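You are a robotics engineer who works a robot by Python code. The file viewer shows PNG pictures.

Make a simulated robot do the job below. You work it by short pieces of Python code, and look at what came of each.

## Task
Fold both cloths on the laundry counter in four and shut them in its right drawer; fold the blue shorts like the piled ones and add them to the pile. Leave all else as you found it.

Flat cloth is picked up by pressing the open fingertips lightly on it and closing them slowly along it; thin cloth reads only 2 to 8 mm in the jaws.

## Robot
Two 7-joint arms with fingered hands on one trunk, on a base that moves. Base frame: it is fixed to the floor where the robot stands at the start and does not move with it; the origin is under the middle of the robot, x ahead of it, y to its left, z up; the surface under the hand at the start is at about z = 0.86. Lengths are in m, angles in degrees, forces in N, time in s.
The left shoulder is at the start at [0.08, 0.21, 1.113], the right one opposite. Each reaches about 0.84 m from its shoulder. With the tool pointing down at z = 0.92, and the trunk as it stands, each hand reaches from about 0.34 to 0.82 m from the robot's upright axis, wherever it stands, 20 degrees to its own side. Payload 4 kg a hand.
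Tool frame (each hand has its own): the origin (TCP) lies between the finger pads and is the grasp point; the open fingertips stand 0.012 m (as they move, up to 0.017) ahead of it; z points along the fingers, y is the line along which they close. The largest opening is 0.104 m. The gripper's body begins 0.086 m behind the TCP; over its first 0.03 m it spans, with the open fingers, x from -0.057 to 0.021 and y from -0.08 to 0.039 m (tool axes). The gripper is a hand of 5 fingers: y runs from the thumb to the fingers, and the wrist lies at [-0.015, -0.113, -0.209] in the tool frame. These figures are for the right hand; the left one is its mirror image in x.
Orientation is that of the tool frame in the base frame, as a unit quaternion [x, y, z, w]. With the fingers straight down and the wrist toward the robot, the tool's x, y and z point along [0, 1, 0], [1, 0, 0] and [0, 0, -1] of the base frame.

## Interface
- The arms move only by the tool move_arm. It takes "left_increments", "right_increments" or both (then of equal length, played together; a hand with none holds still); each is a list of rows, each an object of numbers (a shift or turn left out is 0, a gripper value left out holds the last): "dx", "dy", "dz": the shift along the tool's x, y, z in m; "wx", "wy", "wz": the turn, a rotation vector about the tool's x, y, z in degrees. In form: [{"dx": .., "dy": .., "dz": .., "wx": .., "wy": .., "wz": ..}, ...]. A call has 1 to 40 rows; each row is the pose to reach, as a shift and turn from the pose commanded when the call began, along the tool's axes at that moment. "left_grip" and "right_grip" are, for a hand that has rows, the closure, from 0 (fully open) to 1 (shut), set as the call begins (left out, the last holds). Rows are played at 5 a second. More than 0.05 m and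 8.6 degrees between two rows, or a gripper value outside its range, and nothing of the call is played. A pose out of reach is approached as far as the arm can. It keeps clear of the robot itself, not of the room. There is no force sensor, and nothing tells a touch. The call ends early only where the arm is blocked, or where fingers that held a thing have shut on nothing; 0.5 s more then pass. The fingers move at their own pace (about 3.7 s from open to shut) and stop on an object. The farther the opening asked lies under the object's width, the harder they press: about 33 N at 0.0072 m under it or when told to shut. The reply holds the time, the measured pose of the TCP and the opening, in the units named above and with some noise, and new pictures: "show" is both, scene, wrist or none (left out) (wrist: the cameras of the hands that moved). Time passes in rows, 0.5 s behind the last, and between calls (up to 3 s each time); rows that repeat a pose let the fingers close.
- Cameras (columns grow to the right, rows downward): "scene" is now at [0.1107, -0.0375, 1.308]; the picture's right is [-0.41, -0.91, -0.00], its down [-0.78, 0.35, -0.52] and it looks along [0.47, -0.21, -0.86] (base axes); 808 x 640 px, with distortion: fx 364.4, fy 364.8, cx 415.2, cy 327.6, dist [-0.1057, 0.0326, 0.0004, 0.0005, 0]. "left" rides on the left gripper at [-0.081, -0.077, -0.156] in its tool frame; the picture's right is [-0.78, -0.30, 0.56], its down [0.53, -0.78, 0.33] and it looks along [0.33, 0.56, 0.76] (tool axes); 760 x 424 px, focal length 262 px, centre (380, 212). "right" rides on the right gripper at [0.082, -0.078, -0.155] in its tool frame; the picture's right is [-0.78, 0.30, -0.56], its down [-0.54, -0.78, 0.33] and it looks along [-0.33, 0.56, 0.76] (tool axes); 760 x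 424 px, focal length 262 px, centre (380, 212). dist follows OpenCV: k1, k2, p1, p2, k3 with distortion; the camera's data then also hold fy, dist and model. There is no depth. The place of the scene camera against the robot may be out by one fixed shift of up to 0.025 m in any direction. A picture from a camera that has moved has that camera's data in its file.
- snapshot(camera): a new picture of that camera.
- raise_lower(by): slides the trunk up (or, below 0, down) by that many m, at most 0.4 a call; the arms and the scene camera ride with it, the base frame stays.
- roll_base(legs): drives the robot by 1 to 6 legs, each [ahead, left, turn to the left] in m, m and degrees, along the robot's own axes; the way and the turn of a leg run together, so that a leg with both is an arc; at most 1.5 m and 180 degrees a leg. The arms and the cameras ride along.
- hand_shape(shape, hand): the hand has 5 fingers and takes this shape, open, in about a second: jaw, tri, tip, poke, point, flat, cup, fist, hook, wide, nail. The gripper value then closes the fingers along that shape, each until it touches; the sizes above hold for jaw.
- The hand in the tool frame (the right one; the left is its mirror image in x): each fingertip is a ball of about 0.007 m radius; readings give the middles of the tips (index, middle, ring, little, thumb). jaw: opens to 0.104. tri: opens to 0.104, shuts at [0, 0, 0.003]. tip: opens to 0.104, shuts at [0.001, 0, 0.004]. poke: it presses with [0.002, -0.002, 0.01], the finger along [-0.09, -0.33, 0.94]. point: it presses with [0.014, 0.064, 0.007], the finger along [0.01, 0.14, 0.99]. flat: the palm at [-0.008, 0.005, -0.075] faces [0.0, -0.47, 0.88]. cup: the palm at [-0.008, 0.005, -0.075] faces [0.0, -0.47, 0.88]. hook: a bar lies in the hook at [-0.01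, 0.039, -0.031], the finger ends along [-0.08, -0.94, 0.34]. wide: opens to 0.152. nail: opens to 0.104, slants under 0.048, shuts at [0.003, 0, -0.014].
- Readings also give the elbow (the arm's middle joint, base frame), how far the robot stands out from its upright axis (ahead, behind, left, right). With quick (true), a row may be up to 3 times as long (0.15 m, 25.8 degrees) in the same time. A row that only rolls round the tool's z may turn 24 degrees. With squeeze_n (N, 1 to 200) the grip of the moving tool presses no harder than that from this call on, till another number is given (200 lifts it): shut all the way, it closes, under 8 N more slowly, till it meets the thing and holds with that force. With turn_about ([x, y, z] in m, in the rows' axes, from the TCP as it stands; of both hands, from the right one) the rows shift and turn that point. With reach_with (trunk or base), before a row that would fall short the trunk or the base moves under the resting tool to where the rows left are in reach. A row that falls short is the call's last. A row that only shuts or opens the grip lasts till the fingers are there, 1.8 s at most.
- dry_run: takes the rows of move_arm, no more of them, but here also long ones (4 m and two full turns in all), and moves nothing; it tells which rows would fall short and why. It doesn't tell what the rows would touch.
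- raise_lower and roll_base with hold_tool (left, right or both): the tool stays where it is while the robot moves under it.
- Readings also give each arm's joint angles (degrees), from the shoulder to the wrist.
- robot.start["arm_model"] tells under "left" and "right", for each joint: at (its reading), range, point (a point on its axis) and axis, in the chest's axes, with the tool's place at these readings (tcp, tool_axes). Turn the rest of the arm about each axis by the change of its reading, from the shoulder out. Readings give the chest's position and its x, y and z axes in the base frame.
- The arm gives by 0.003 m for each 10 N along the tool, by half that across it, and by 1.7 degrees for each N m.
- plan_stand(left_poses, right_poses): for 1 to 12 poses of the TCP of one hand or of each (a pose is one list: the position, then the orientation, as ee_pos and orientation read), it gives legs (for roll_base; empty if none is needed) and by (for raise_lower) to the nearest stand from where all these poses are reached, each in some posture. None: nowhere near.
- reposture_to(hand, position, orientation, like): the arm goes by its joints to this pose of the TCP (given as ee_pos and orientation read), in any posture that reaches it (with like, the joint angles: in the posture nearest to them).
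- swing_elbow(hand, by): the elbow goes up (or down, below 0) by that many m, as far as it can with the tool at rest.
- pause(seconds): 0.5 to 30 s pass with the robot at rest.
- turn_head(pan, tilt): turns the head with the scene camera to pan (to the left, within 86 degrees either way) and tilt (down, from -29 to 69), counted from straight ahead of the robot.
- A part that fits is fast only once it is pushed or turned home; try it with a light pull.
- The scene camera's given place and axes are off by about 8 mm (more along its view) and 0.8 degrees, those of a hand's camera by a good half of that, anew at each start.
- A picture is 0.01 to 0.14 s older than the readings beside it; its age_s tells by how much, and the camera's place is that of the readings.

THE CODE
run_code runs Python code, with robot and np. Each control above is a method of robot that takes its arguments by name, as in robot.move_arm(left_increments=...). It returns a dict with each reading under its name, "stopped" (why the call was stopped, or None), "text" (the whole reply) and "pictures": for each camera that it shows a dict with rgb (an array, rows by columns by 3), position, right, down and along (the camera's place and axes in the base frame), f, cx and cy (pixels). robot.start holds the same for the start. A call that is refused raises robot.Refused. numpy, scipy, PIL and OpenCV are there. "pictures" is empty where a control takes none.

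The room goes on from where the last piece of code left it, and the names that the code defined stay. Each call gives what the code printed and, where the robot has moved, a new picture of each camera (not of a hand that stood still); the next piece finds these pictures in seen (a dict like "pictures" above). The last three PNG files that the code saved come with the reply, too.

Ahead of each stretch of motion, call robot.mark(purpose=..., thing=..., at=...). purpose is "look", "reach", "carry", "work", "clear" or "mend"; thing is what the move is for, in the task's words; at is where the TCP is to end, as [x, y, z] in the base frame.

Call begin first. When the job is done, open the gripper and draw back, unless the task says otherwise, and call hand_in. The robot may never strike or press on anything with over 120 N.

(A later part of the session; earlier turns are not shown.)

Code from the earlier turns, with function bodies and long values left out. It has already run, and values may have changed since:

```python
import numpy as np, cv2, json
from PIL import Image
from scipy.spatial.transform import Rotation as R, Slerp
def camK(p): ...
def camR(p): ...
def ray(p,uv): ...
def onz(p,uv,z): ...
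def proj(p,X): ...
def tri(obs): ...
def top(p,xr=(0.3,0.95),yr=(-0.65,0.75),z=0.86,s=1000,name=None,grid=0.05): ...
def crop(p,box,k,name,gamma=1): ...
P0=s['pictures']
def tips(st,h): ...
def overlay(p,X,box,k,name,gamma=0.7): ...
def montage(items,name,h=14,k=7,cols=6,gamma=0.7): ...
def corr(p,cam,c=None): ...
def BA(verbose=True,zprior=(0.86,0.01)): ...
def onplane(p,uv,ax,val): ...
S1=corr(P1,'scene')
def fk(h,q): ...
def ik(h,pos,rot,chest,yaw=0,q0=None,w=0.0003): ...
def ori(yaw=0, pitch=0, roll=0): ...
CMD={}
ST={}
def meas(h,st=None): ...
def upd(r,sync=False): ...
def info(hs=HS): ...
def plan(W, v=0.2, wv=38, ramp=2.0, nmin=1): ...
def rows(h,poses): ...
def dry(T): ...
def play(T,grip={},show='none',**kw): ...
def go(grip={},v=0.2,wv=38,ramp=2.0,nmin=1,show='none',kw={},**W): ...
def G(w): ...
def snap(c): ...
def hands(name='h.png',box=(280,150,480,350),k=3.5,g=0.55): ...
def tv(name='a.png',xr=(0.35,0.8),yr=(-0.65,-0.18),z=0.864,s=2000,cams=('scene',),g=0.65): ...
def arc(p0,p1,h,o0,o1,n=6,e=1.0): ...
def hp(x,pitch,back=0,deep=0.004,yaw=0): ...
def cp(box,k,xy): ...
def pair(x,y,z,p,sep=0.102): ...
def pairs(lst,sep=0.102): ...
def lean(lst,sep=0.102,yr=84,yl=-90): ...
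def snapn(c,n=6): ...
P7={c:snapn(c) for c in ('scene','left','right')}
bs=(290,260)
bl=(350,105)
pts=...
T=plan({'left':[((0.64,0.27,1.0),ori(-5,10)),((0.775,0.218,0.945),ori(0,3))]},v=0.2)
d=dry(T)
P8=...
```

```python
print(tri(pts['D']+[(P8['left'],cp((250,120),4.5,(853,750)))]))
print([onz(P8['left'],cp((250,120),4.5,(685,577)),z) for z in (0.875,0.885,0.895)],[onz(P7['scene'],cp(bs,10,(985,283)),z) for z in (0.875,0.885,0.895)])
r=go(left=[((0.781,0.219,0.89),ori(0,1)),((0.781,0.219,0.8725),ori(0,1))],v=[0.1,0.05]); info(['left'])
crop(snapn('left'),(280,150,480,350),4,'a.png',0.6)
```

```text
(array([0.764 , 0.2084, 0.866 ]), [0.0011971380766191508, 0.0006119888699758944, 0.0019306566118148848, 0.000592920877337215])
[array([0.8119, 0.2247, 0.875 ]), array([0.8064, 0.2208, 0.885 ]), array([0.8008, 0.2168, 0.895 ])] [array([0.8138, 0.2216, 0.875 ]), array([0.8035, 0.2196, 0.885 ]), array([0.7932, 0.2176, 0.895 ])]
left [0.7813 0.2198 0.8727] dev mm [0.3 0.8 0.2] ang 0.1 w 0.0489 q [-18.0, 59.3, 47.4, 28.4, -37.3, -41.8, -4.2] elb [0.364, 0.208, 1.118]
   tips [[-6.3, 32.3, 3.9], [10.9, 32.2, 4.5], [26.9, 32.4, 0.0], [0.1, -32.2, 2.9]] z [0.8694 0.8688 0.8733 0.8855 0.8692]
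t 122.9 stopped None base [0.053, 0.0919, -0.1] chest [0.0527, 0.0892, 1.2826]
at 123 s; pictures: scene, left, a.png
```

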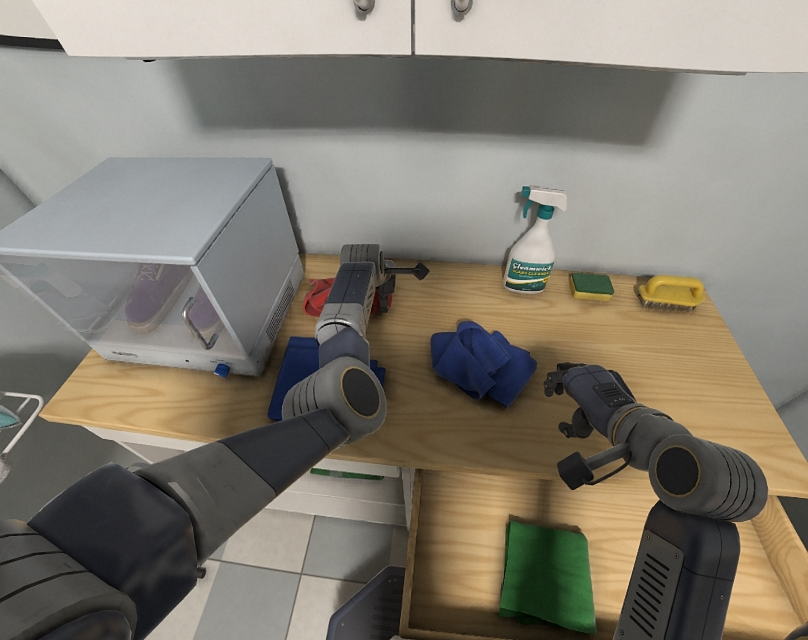

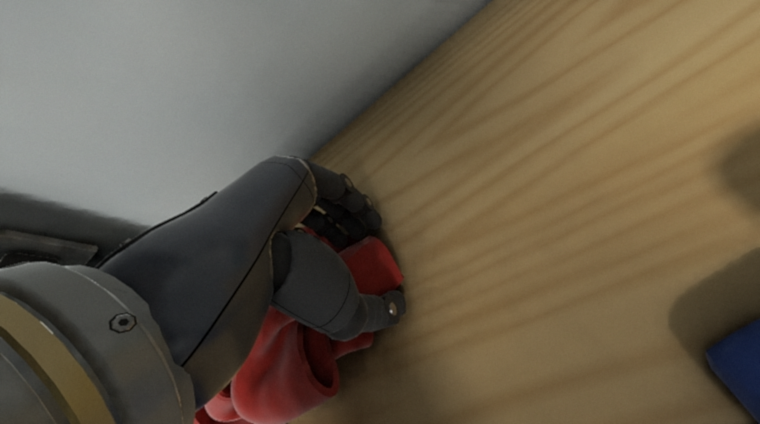

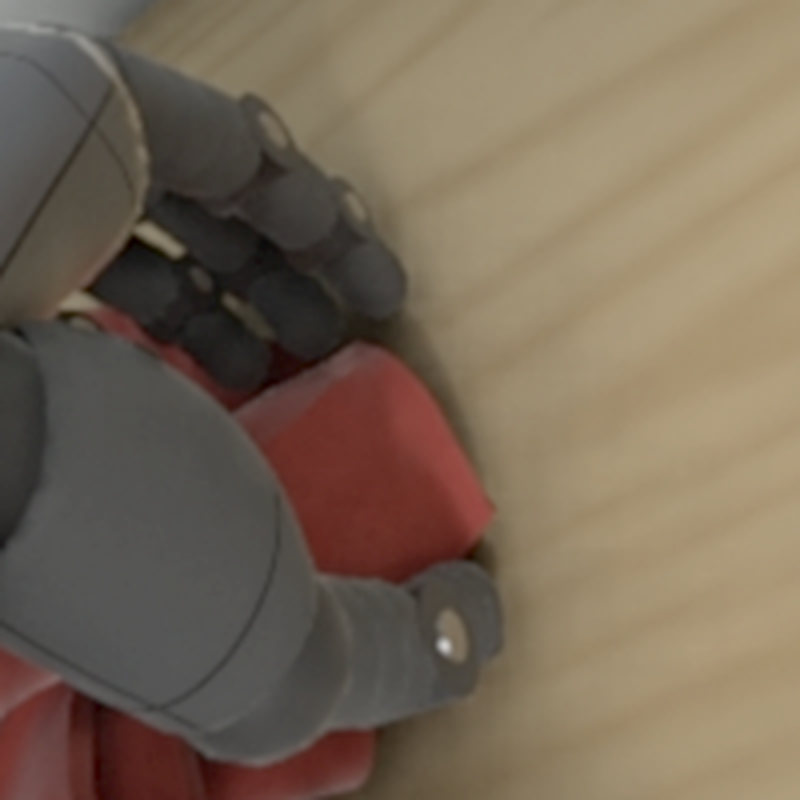

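```python
r=play({'left':[(np.array((0.781,0.223,0.8725)),ori(0,1))]*9},grip={'left':1}); info(['left'])
crop(snapn('left'),(280,150,480,350),4,'a.png',0.6)
```

```text
left [0.781  0.2233 0.874 ] dev mm [0.  0.3 1.5] ang 0.2 w 0.0 q [-17.6, 59.3, 47.4, 28.5, -36.8, -42.0, -4.8] elb [0.365, 0.209, 1.118]
   tips [[-5.8, 3.1, 3.3], [11.6, 3.4, 4.9], [27.3, 3.5, -0.3], [-0.9, -14.3, 5.5]] z [0.8708 0.8692 0.8743 0.8858 0.8682]
t 125.2 stopped None base [0.053, 0.0919, -0.1] chest [0.0518, 0.089, 1.2826]
at 126 s; pictures: scene, left, a.png
```

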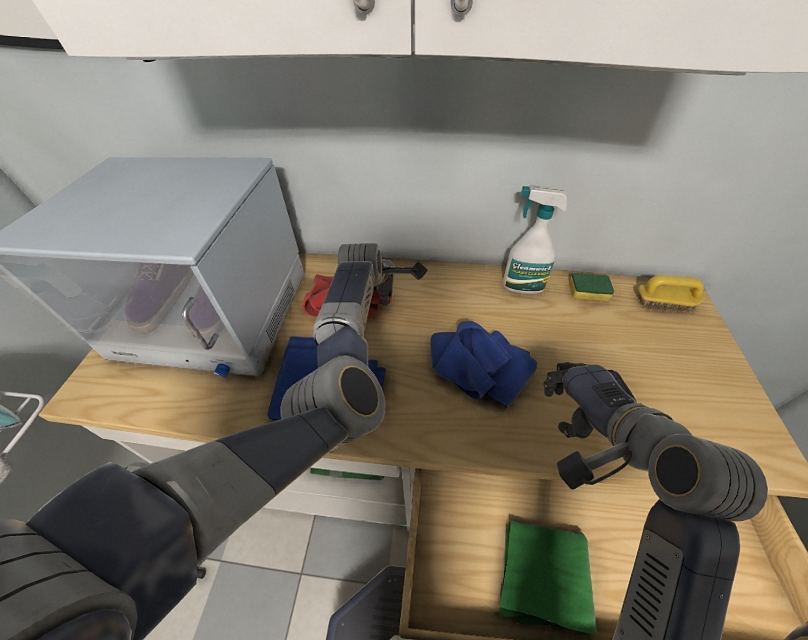

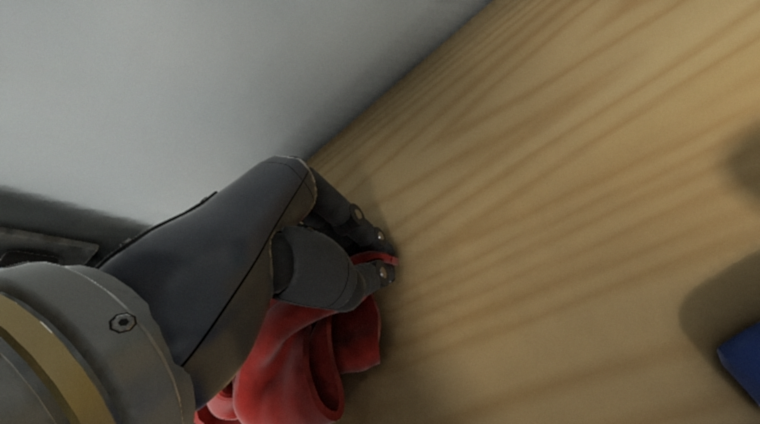

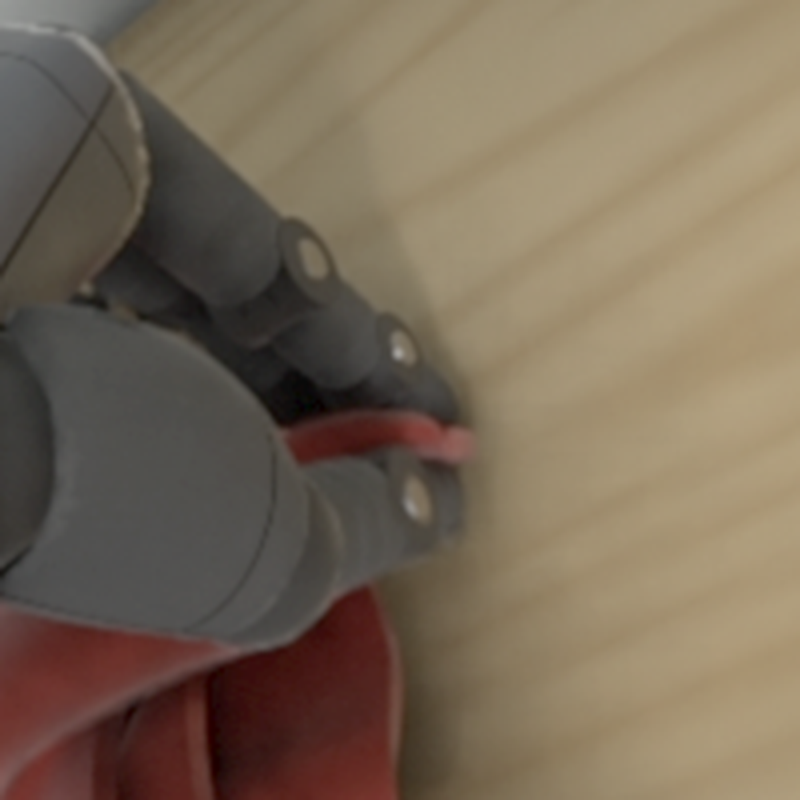

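```python
robot.mark(purpose='carry',thing='red cloth',at=[0.50,0.13,1.33])
T=plan({'left':[((0.775,0.215,0.97),ori(0,8)),((0.74,0.18,1.15),ori(-12,35)),((0.67,0.155,1.25),ori(-25,52)),((0.57,0.14,1.31),ori(-40,60)),((0.50,0.13,1.335),ori(-50,62))]},v=0.16)
d=dry(T)
q=ST['left_joint angles']
for p,oo in T['left'][::3]:
    q,e,ea,pts_=ik('left',p,oo,np.array(ST['chest position']),q0=q); print(p,np.round(q),round(e,4),'elb',pts_[3],'wr',pts_[5])
```

```text
21 rows; dry: every row is in reach
left fingertips at the last pose, as now bent (base frame): [[0.498, 0.122, 1.334], [0.509, 0.133, 1.335], [0.52, 0.147, 1.335], [0.526, 0.165, 1.342], [0.498, 0.131, 1.324]]
[0.7808 0.2226 0.8804] [-18.  59.  47.  29. -37. -43.  -5.] 0.0 elb [0.3641 0.2079 1.1183] wr [0.6617 0.2377 1.0865]
[0.7752 0.2153 0.9674] [-27.  58.  48.  51. -32. -52. -10.] 0.0 elb [0.3427 0.1752 1.111 ] wr [0.6344 0.2303 1.1592]
[0.7626 0.1999 1.0606] [-33.  54.  45.  72. -18. -56. -21.] 0.0 elb [0.3183 0.1608 1.0945] wr [0.5838 0.2353 1.2144]
[0.7397 0.1798 1.1509] [-36.  51.  43.  86.  -6. -57. -29.] 0.0 elb [0.3031 0.1567 1.0832] wr [0.5344 0.2393 1.2567]
[0.6903 0.1603 1.2294] [-37.  48.  41. 100.  12. -63. -36.] 0.0 elb [0.2938 0.1614 1.0723] wr [0.4814 0.2608 1.2853]
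[0.6164 0.1462 1.2871] [-36.  47.  42. 113.  27. -75. -38.] 0.0 elb [0.2929 0.1659 1.0687] wr [0.4269 0.2896 1.3078]
[0.5301 0.1343 1.3257] [-34.  49.  43. 123.  41. -91. -34.] 0.0 elb [0.3027 0.1671 1.0758] wr [0.3749 0.3154 1.3272]
at 126 s; pictures: scene
```

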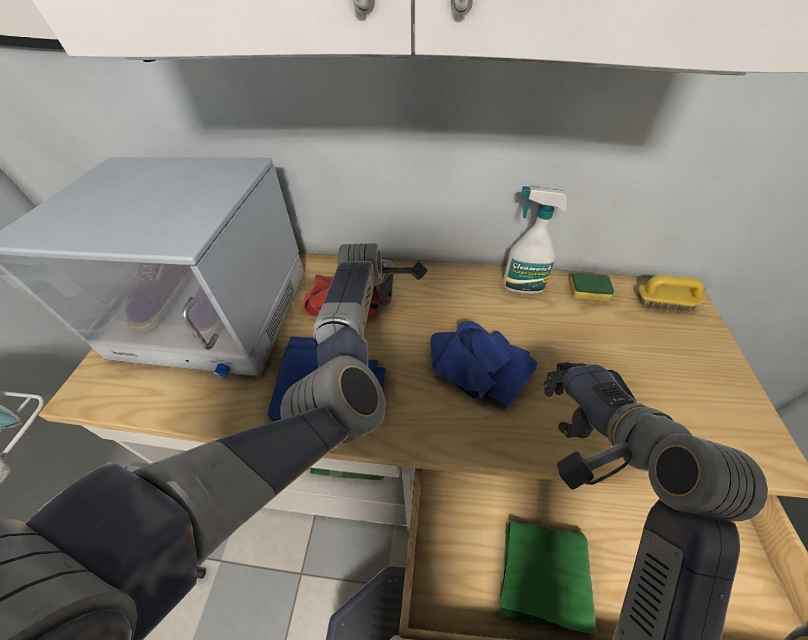

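```python
r=play(T); info(['left'])
```

```text
left [0.4997 0.1294 1.3342] dev mm [-0.3 -0.6 -0.8] ang 0.2 w 0.0 q [-37.7, 53.7, 48.5, 126.9, 42.2, -99.5, -33.7] elb [0.306, 0.145, 1.095]
   tips [[-5.2, 4.1, 5.1], [12.1, 1.4, 3.0], [26.5, -0.3, 0.0], [-0.7, -7.6, 2.9]] z [1.3354 1.334  1.3339 1.3408 1.3261]
t 130.2 stopped None base [0.053, 0.0919, -0.1] chest [0.0521, 0.0892, 1.283]
at 130 s; pictures: scene, left
```

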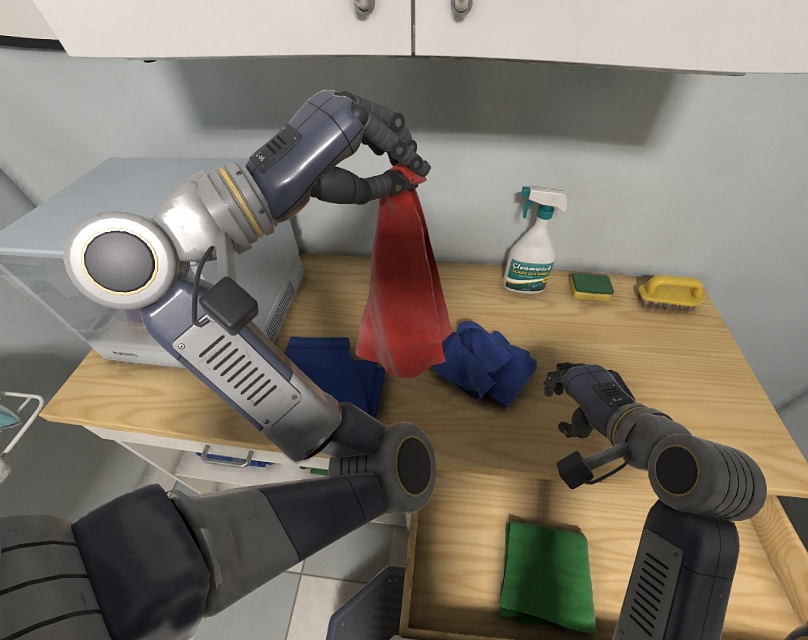

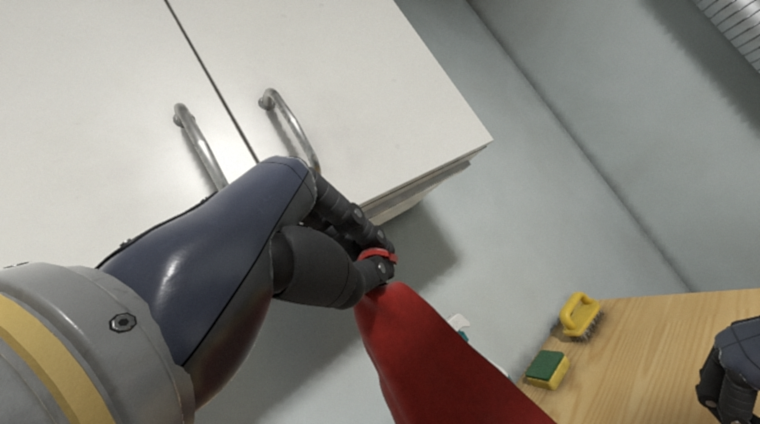

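```python
robot.mark(purpose='carry',thing='red cloth',at=[0.45,-0.24,1.335])
r=upd(robot.roll_base(legs=[[-0.05,-0.37,0]]),True); info()
r=upd(robot.pause(seconds=1.0))
P9={c:snap(c) for c in ('scene','left','right')}
crop(P9['scene'],(300,140,520,420),4,'a.png',0.6)
```

```text
left [ 0.4491 -0.2456  1.3342] dev mm [0. 0. 0.] ang 0.0 w 0.0 q [-37.7, 53.7, 48.4, 126.9, 42.2, -99.6, -33.7] elb [0.256, -0.228, 1.095]
   tips [[-5.2, 4.1, 5.1], [12.1, 1.4, 3.0], [26.5, -0.3, 0.0], [-0.7, -7.6, 2.9]] z [1.3354 1.334  1.3339 1.3408 1.3261]
right [ 0.3972 -0.4698  1.0006] dev mm [0. 0. 0.] ang 0.0 w 0.0413 q [28.4, -11.0, -15.8, 134.0, 20.1, -76.2, -25.2] elb [0.009, -0.461, 0.9921]
   tips [[5.6, 27.4, 4.4], [-11.1, 26.7, 3.2], [-28.0, 27.0, 0.2], [0.1, -28.4, 3.4]] z [1.0035 1.0045 1.0074 1.0192 0.9899]
t 133.2 stopped None base [-0.0, -0.2816, -0.3] chest [0.0015, -0.2839, 1.283]
at 134 s; pictures: scene, right, left, a.png
```

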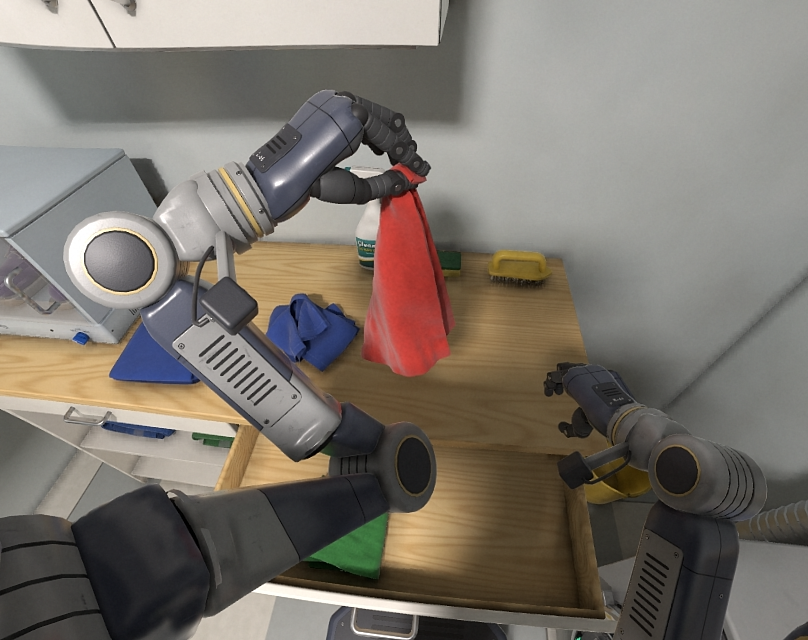

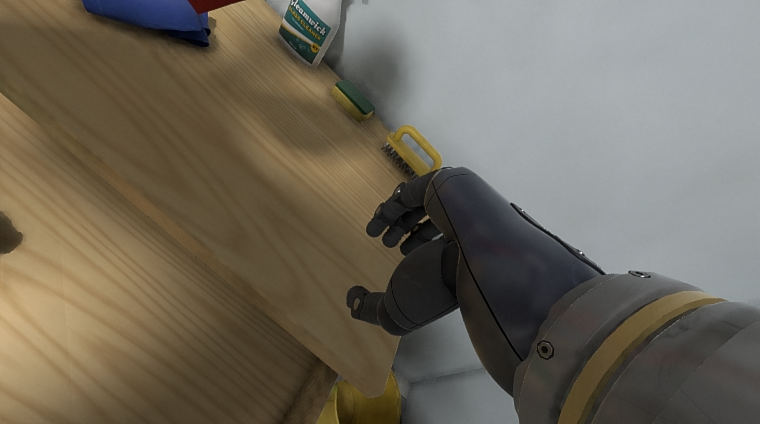

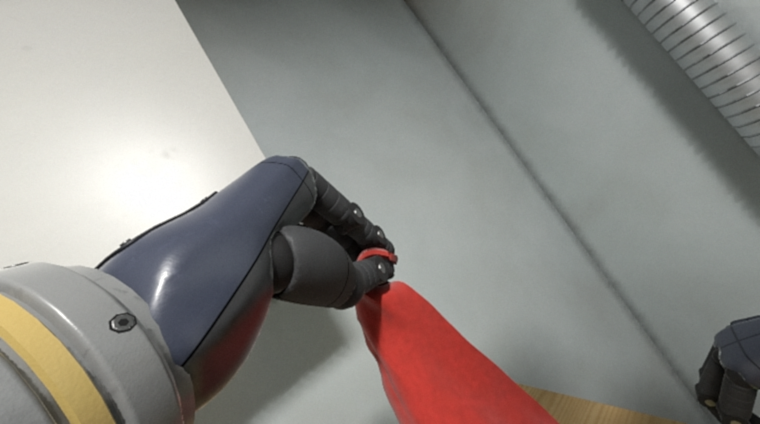

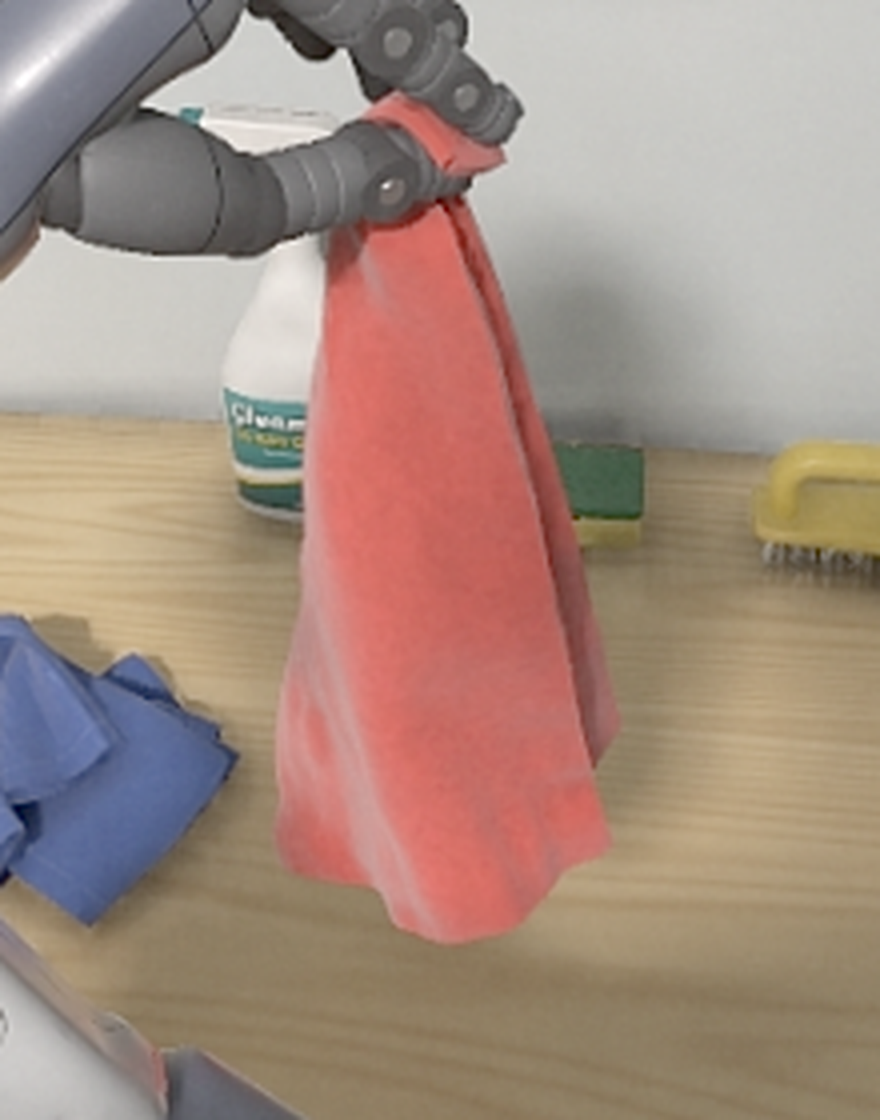

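```python
robot.mark(purpose='reach',thing='red cloth',at=[0.49,-0.29,1.07])
T=plan({'right':[((0.47,-0.41,1.065),ori(0,0,80))]},v=0.2)
d=dry(T)
if 'every row is in reach' in d['text']:
    r=play(T,grip={'right':G(0.05)}); info(['right'])
    PA={c:snap(c) for c in ('scene','right')}
    crop(PA['scene'],(340,240,540,420),5,'a.png',0.6)
```

```text
13 rows; dry: every row is in reach
right fingertips at the last pose, as now bent (base frame): [[0.497, -0.404, 1.071], [0.497, -0.408, 1.054], [0.497, -0.414, 1.038], [0.499, -0.428, 1.026], [0.442, -0.406, 1.065]]
right [ 0.4701 -0.4096  1.065 ] dev mm [0.1 0.4 0. ] ang 0.2 w 0.0496 q [30.9, 7.7, -7.5, 98.9, 79.2, -78.8, 12.5] elb [0.095, -0.506, 0.983]
   tips [[5.5, 32.0, 4.2], [-11.3, 32.0, 4.7], [-28.1, 30.9, -0.4], [-0.3, -32.1, 2.8]] z [1.0697 1.053  1.0374 1.0261 1.0642]
t 137.5 stopped None base [-0.0, -0.2817, -0.3] chest [0.0022, -0.2832, 1.283]
at 138 s; pictures: scene, right, a.png
```

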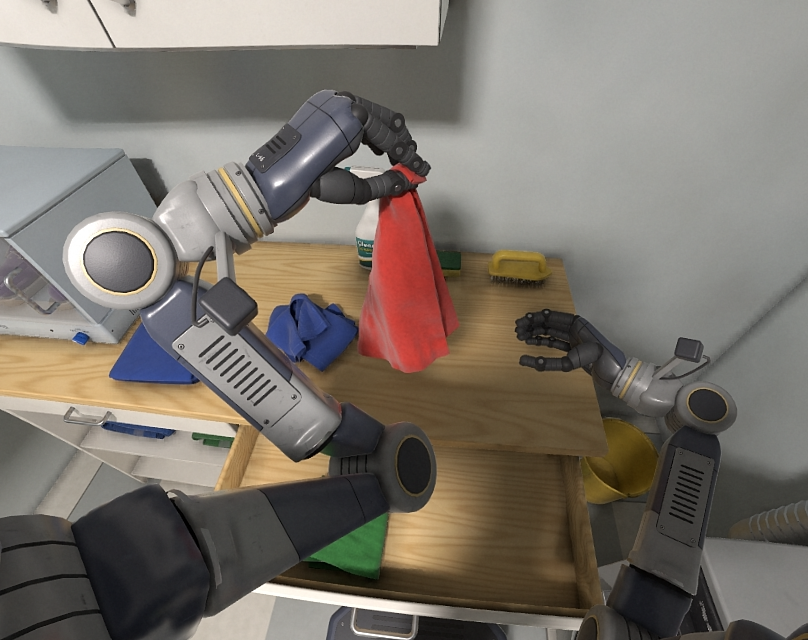

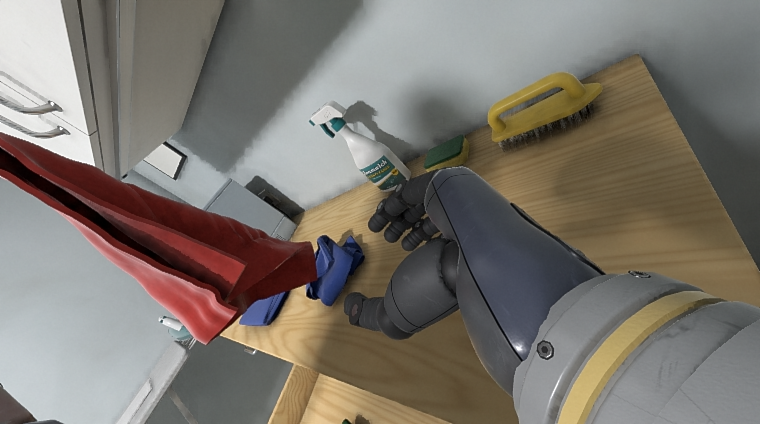

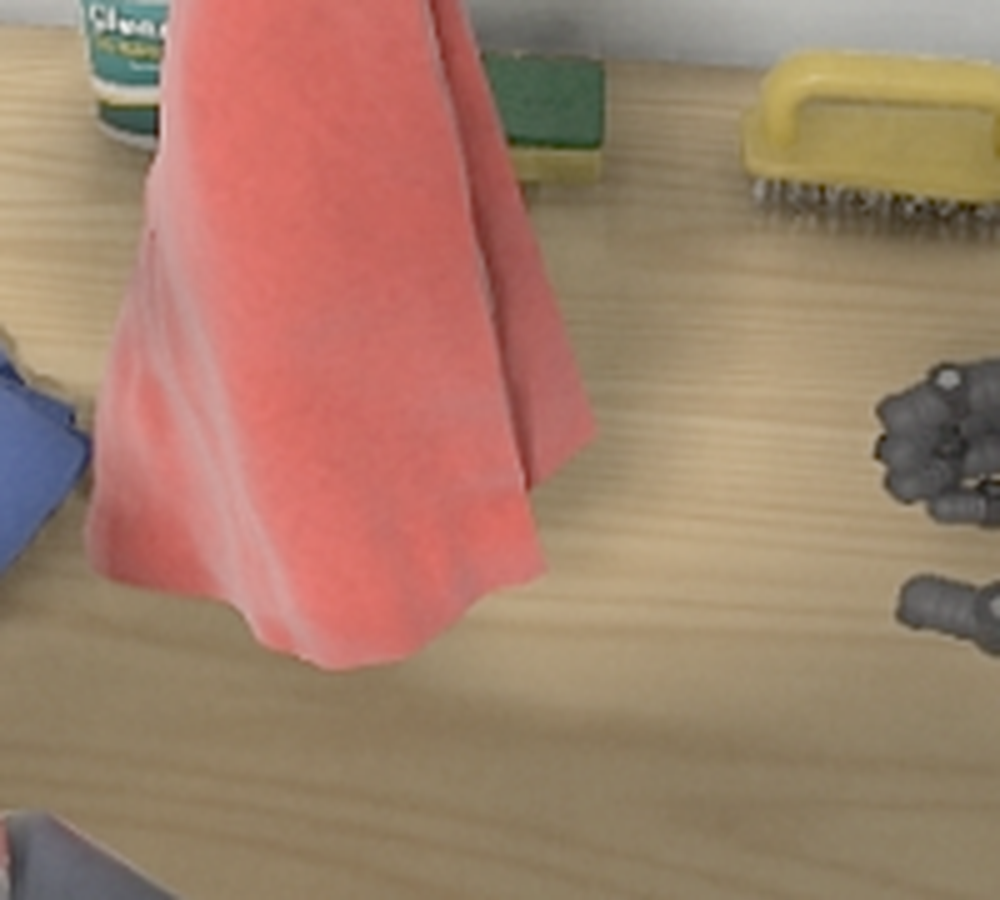

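```python
def epi(pa,uv,zs): return np.array([onz(pa,uv,z) for z in zs])
zs=np.arange(0.98,1.13,0.02)
uvE=cp((340,240),5,(546,570));uvF=cp((340,240),5,(597,435))
XE=epi(PA['scene'],uvE,zs);XF=epi(PA['scene'],uvF,zs)
im=overlay(PA['right'],[],(120,170,340,360),5,None,gamma=0.5) if False else np.array(Image.fromarray((255*(PA['right']['rgb']/255.)**0.5).astype(np.uint8)).crop((120,170,340,360)).resize((1100,950),Image.LANCZOS))
for X,col in ((XE,(0,255,0)),(XF,(0,0,255))):
    for z,uv in zip(zs,proj(PA['right'],X)):
        c=(int((uv[0]+.5-120)*5),int((uv[1]+.5-170)*5)); cv2.circle(im,c,3,col,-1); cv2.putText(im,'%.2f'%z,(c[0]+4,c[1]),cv2.FONT_HERSHEY_SIMPLEX,0.4,col,1)
Image.fromarray(im).save('a.png'); print(XE,XF)
```

```text
[[ 0.5035 -0.3017  0.98  ]
 [ 0.4889 -0.3007  1.    ]
 [ 0.4743 -0.2997  1.02  ]
 [ 0.4597 -0.2987  1.04  ]
 [ 0.4451 -0.2977  1.06  ]
 [ 0.4305 -0.2967  1.08  ]
 [ 0.4158 -0.2957  1.1   ]
 [ 0.4012 -0.2947  1.12  ]] [[ 0.5664 -0.3188  0.98  ]
 [ 0.5493 -0.3171  1.    ]
 [ 0.5322 -0.3154  1.02  ]
 [ 0.5152 -0.3138  1.04  ]
 [ 0.4981 -0.3121  1.06  ]
 [ 0.4811 -0.3104  1.08  ]
 [ 0.464  -0.3088  1.1   ]
 [ 0.4469 -0.3071  1.12  ]]
at 138 s; pictures: a.png
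```

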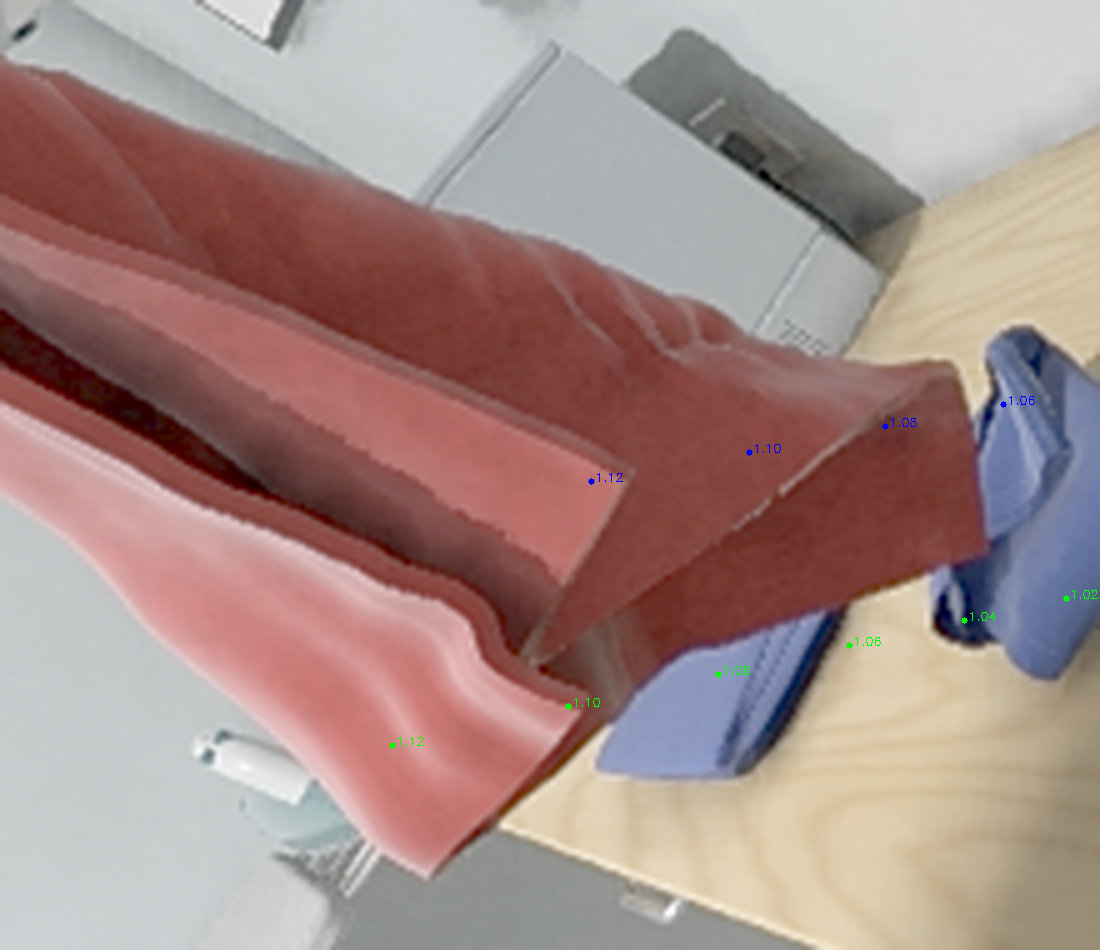

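```python
br=(120,170)
F,_=tri([(PA['scene'],uvF),(PA['right'],cp(br,5,(633,473)))]);E,_=tri([(PA['scene'],uvE),(PA['right'],cp(br,5,(580,714)))]);print(F,E)
def online(pa,uv,pb,l0,l1):
    n=np.cross(ray(pb,l0)[0],ray(pb,l1)[0]); v=ray(pa,uv)[0]; c=np.array(pa['position'])
    return c+v*(n@(np.array(pb['position'])-c))/(n@v)
Fb=online(PA['scene'],cp((340,240),5,(530,487)),PA['right'],cp(br,5,(633,473)),cp(br,5,(530,660)))
Fu=online(PA['scene'],cp((340,240),5,(530,215)),PA['right'],cp(br,5,(633,468)),cp(br,5,(300,320)))
print(Fb,Fu,(Fb-F)/np.linalg.norm(Fb-F),(Fu-F)/np.linalg.norm(Fu-F)); n=np.cross(Fb-F,Fu-F); print('normal',n/np.linalg.norm(n))
print('low',onplane(PA['right'],cp(br,5,(988,550)),1,-0.24))
a=snap('right');b=snap('scene'); montage([('r',a,cp(br,5,(633,473))),('s',b,uvF)],'a.png',cols=2)
```

```text
[ 0.4512 -0.3075  1.1151] [ 0.4162 -0.2958  1.0981]
[ 0.4359 -0.2902  1.1097] [ 0.45   -0.2843  1.1953] [-0.644   0.7303 -0.228 ] [-0.0146  0.2778  0.9605]
normal [ 0.7648  0.6219 -0.1683]
low [ 0.4934 -0.24    1.013 ]
at 140 s; pictures: a.png
```

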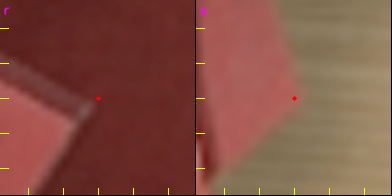

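```python
oF=ori(28,0,75)
PF=F+0.019*(Fb-F)/np.linalg.norm(Fb-F)+0.018*(Fu-F)/np.linalg.norm(Fu-F)+oF.apply([0,0.006,-0.002]); print(PF,oF.as_matrix().T)
T=plan({'right':[(PF+oF.apply([0,0,-0.05]),oF),(PF,oF)]},v=[0.12,0.06])
d=dry(T)
if 'every row is in reach' in d['text']:
    r=play(T,grip={'right':G(0.032)}); info(['right'])
    crop(snap('right'),(230,130,470,370),4,'a.png',0.5); crop(snap('scene'),(380,260,540,400),6,'b.png',0.6)
```

```text
[ 0.4449 -0.2875  1.1285] [[-0.1215  0.2285  0.9659]
 [ 0.8829  0.4695 -0.    ]
 [-0.4535  0.8529 -0.2588]]
12 rows; dry: every row is in reach
right fingertips at the last pose, as now bent (base frame): [[0.47, -0.267, 1.133], [0.472, -0.271, 1.117], [0.476, -0.278, 1.102], [0.485, -0.29, 1.091], [0.415, -0.299, 1.128]]
right [ 0.4446 -0.2867  1.1284] dev mm [-0.3  0.8 -0.1] ang 0.3 w 0.0311 q [18.6, 26.1, -18.7, 94.5, 82.8, -84.8, 21.6] elb [0.185, -0.536, 1.005]
   tips [[6.2, 22.9, 4.1], [-11.3, 23.9, 3.6], [-28.1, 24.1, 0.8], [-0.2, -24.0, 3.0]] z [1.1334 1.1167 1.1012 1.0913 1.1273]
t 142.3 stopped None base [-0.0, -0.2817, -0.3] chest [0.0025, -0.2831, 1.283]
at 143 s; pictures: scene, right, a.png, b.png
```

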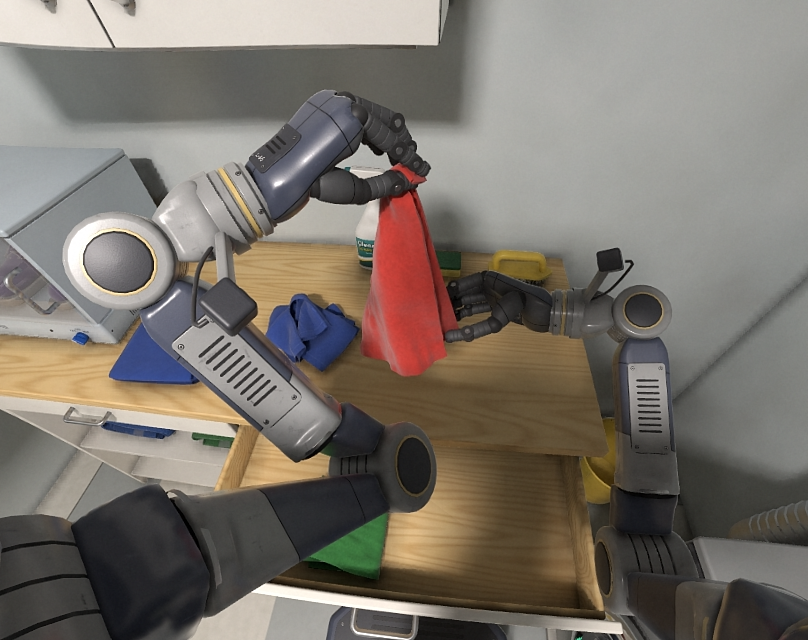

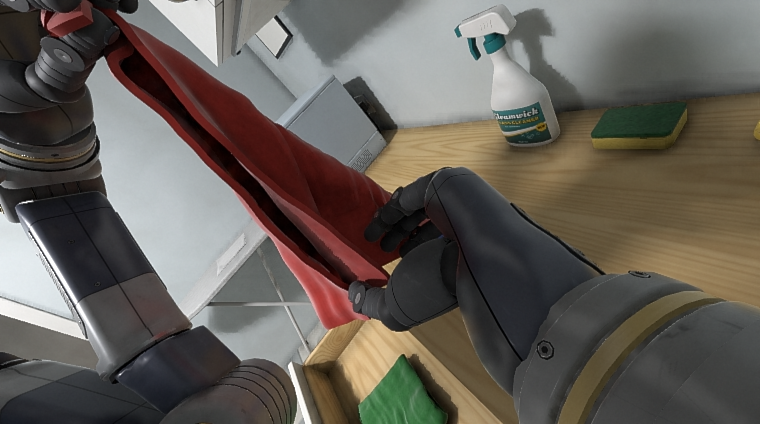

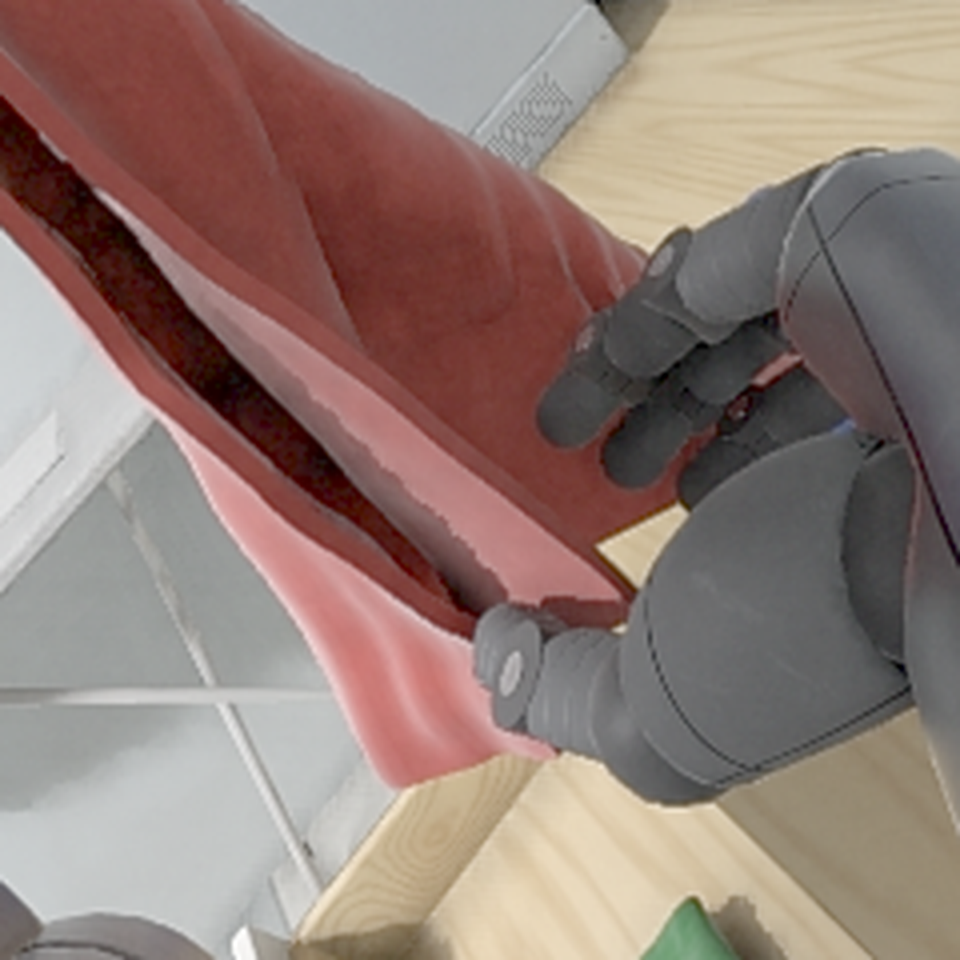

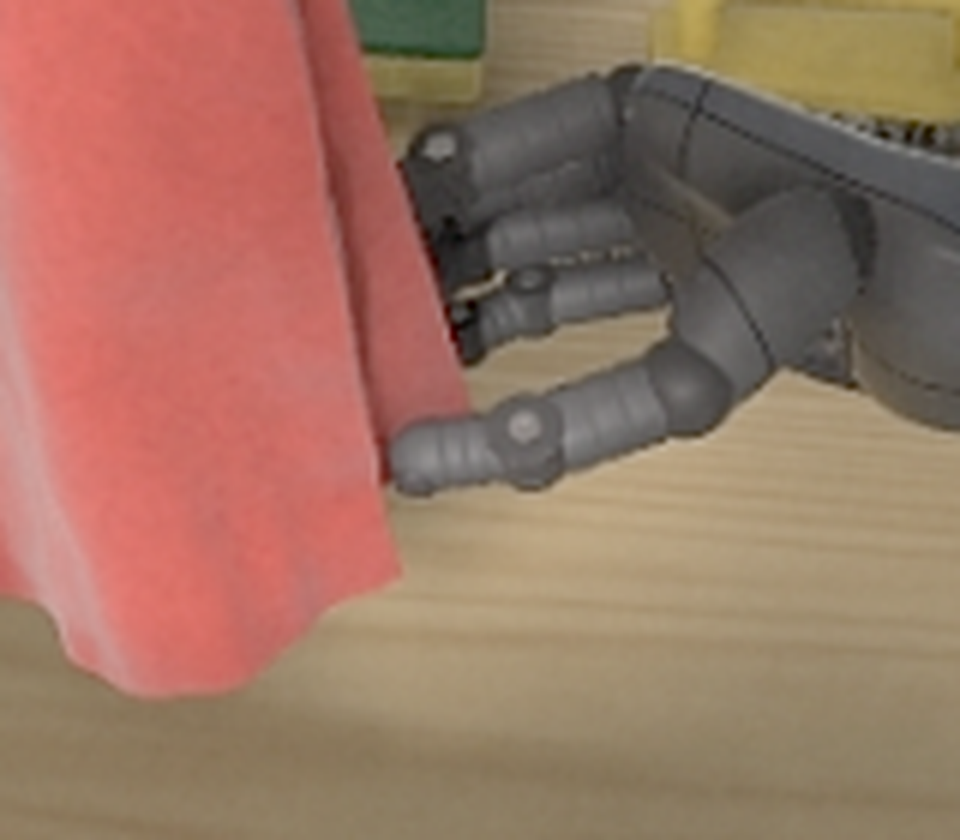

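```python
r=go(right=[(PF+oF.apply([0,-0.003,0.002]),oF)],grip={'right':1},nmin=7); info(['right'])
crop(snap('right'),(230,130,470,370),4,'a.png',0.5); crop(snap('scene'),(380,260,540,400),6,'b.png',0.6)
print(np.linalg.norm(meas('left')[0]-meas('right')[0]))
```

```text
right [ 0.4417 -0.2861  1.1283] dev mm [0.4 1.1 0.3] ang 0.4 w 0.0 q [18.7, 25.6, -18.7, 95.2, 82.7, -84.8, 21.8] elb [0.183, -0.535, 1.004]
   tips [[6.7, 4.0, 5.2], [-13.1, 0.9, 2.6], [-28.5, -0.1, -0.2], [0.1, -6.5, 2.8]] z [1.1335 1.115  1.1008 1.0909 1.1276]
t 145.9 stopped None base [-0.0, -0.2817, -0.3] chest [0.0026, -0.2831, 1.283]
0.20998947592677114
at 146 s; pictures: scene, right, a.png, b.png
```

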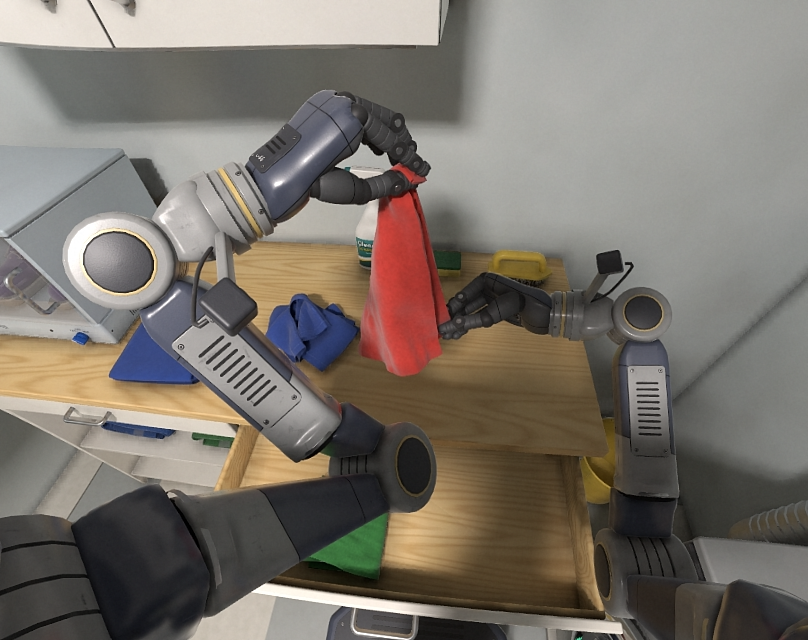

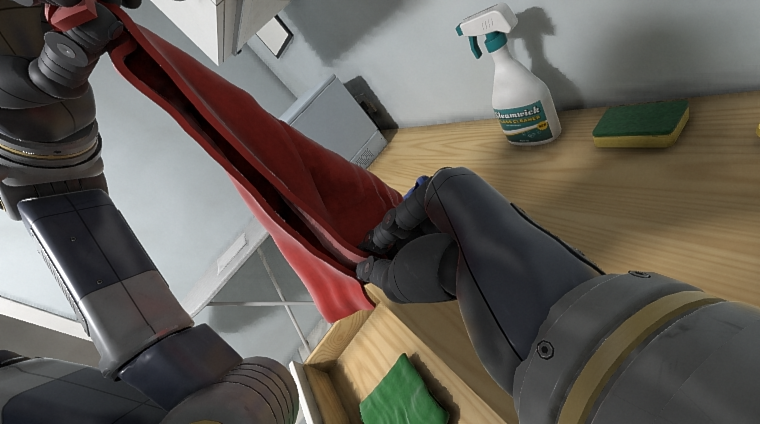

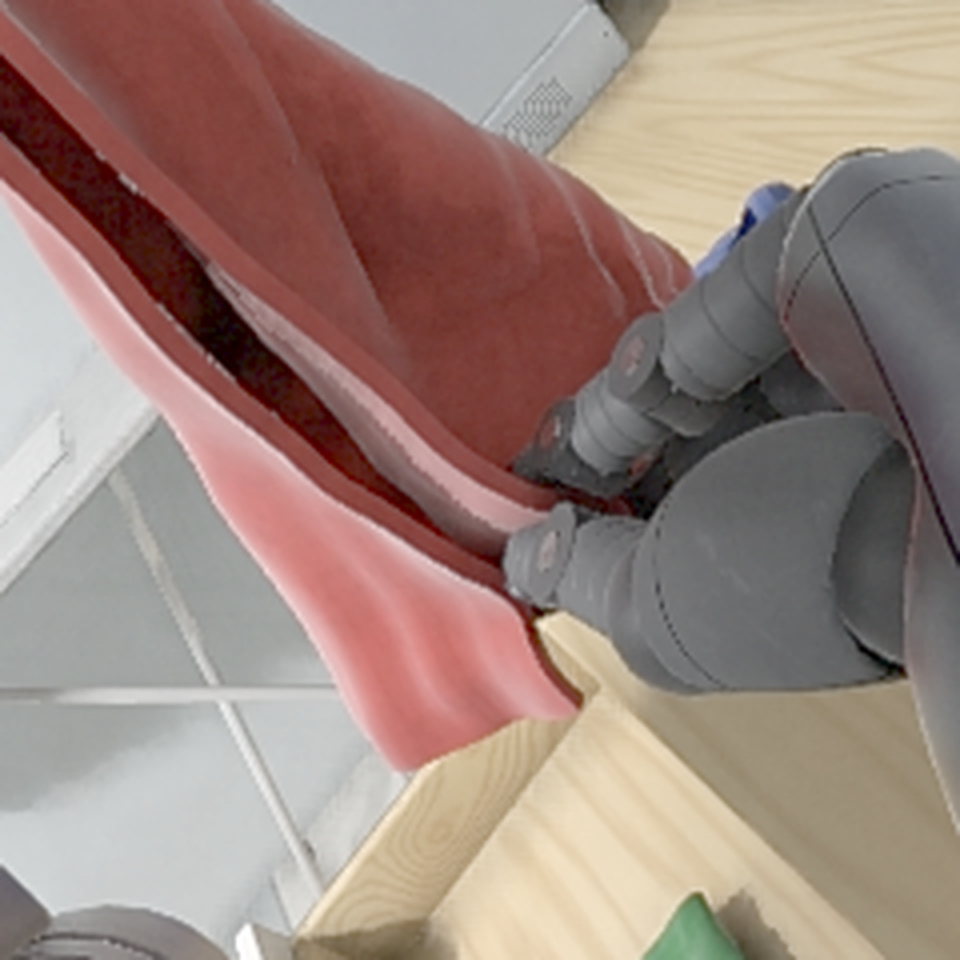

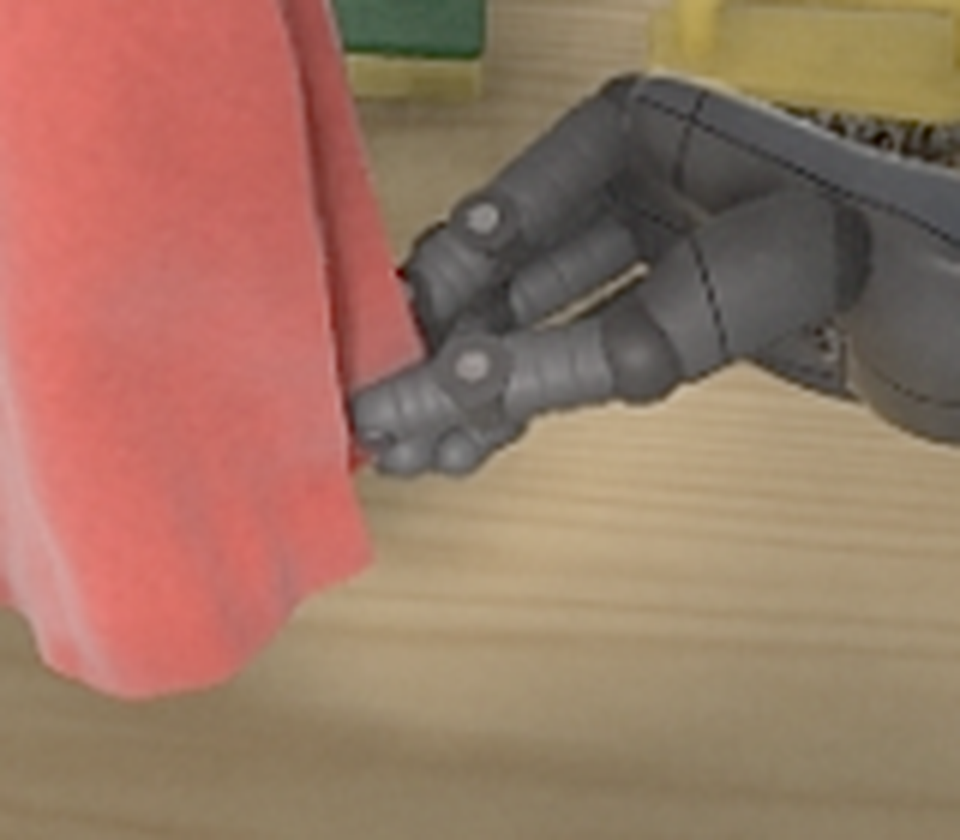

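```python
robot.mark(purpose='work',thing='red cloth',at=[0.46,-0.435,1.16])
pl0,ol0=CMD['left'];pr0,or0=CMD['right']
m0=(pl0+pr0)/2;d0=pl0-pr0;m1=np.array([0.46,-0.33,1.16]);d1=np.array([0,0.212,0])
SL=Slerp([0,1],R.concatenate([ol0,ori(-60,35)]));SR=Slerp([0,1],R.concatenate([or0,ori(10,15,10)]))
W={'left':[],'right':[]}
for u in np.linspace(0,1,6)[1:]:
    dd=d0*(1-u)+d1*u; dd*=(0.21-0.008*np.sin(np.pi*u)+0.002*u)/np.linalg.norm(dd); m=m0*(1-u)+m1*u
    W['left'].append((m+dd/2,SL(u)));W['right'].append((m-dd/2,SR(u)))
T=plan(W,v=0.12,wv=30)
d=dry(T)
if 'every row is in reach' in d['text']:
    r=play(T); info(); hands(g=0.6)
```

```text
14 rows; dry: every row is in reach
left fingertips at the last pose, as now bent (base frame): [[0.458, -0.231, 1.159], [0.472, -0.219, 1.158], [0.483, -0.209, 1.16], [0.495, -0.197, 1.171], [0.457, -0.219, 1.153]]
right fingertips at the last pose, as now bent (base frame): [[0.464, -0.426, 1.158], [0.464, -0.447, 1.156], [0.466, -0.462, 1.156], [0.468, -0.478, 1.165], [0.455, -0.435, 1.156]]
left [ 0.4601 -0.2255  1.1594] dev mm [ 0.1 -1.5 -0.6] ang 0.4 w 0.0 q [-15.4, 32.3, 28.5, 115.1, 53.6, -103.2, -39.6] elb [0.218, -0.121, 1.02]
   tips [[-5.2, 4.1, 5.1], [11.7, 2.3, 3.1], [26.5, -0.3, 0.0], [-0.7, -7.6, 2.9]] z [1.1576 1.1582 1.1592 1.1697 1.1527]
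right [ 0.4595 -0.4333  1.1604] dev mm [-0.5  2.7  0.4] ang 0.2 w 0.0 q [31.3, 42.4, -29.7, 127.1, 35.4, -104.4, 21.9] elb [0.235, -0.601, 1.05]
   tips [[6.7, 4.0, 5.2], [-13.1, 0.9, 2.6], [-28.5, -0.1, -0.2], [0.0, -4.5, 3.3]] z [1.1576 1.1559 1.1557 1.1653 1.1561]
t 149.3 stopped None base [-0.0, -0.2817, -0.3] chest [0.0025, -0.2831, 1.2828]
at 149 s; pictures: scene, right, left, h.png
```

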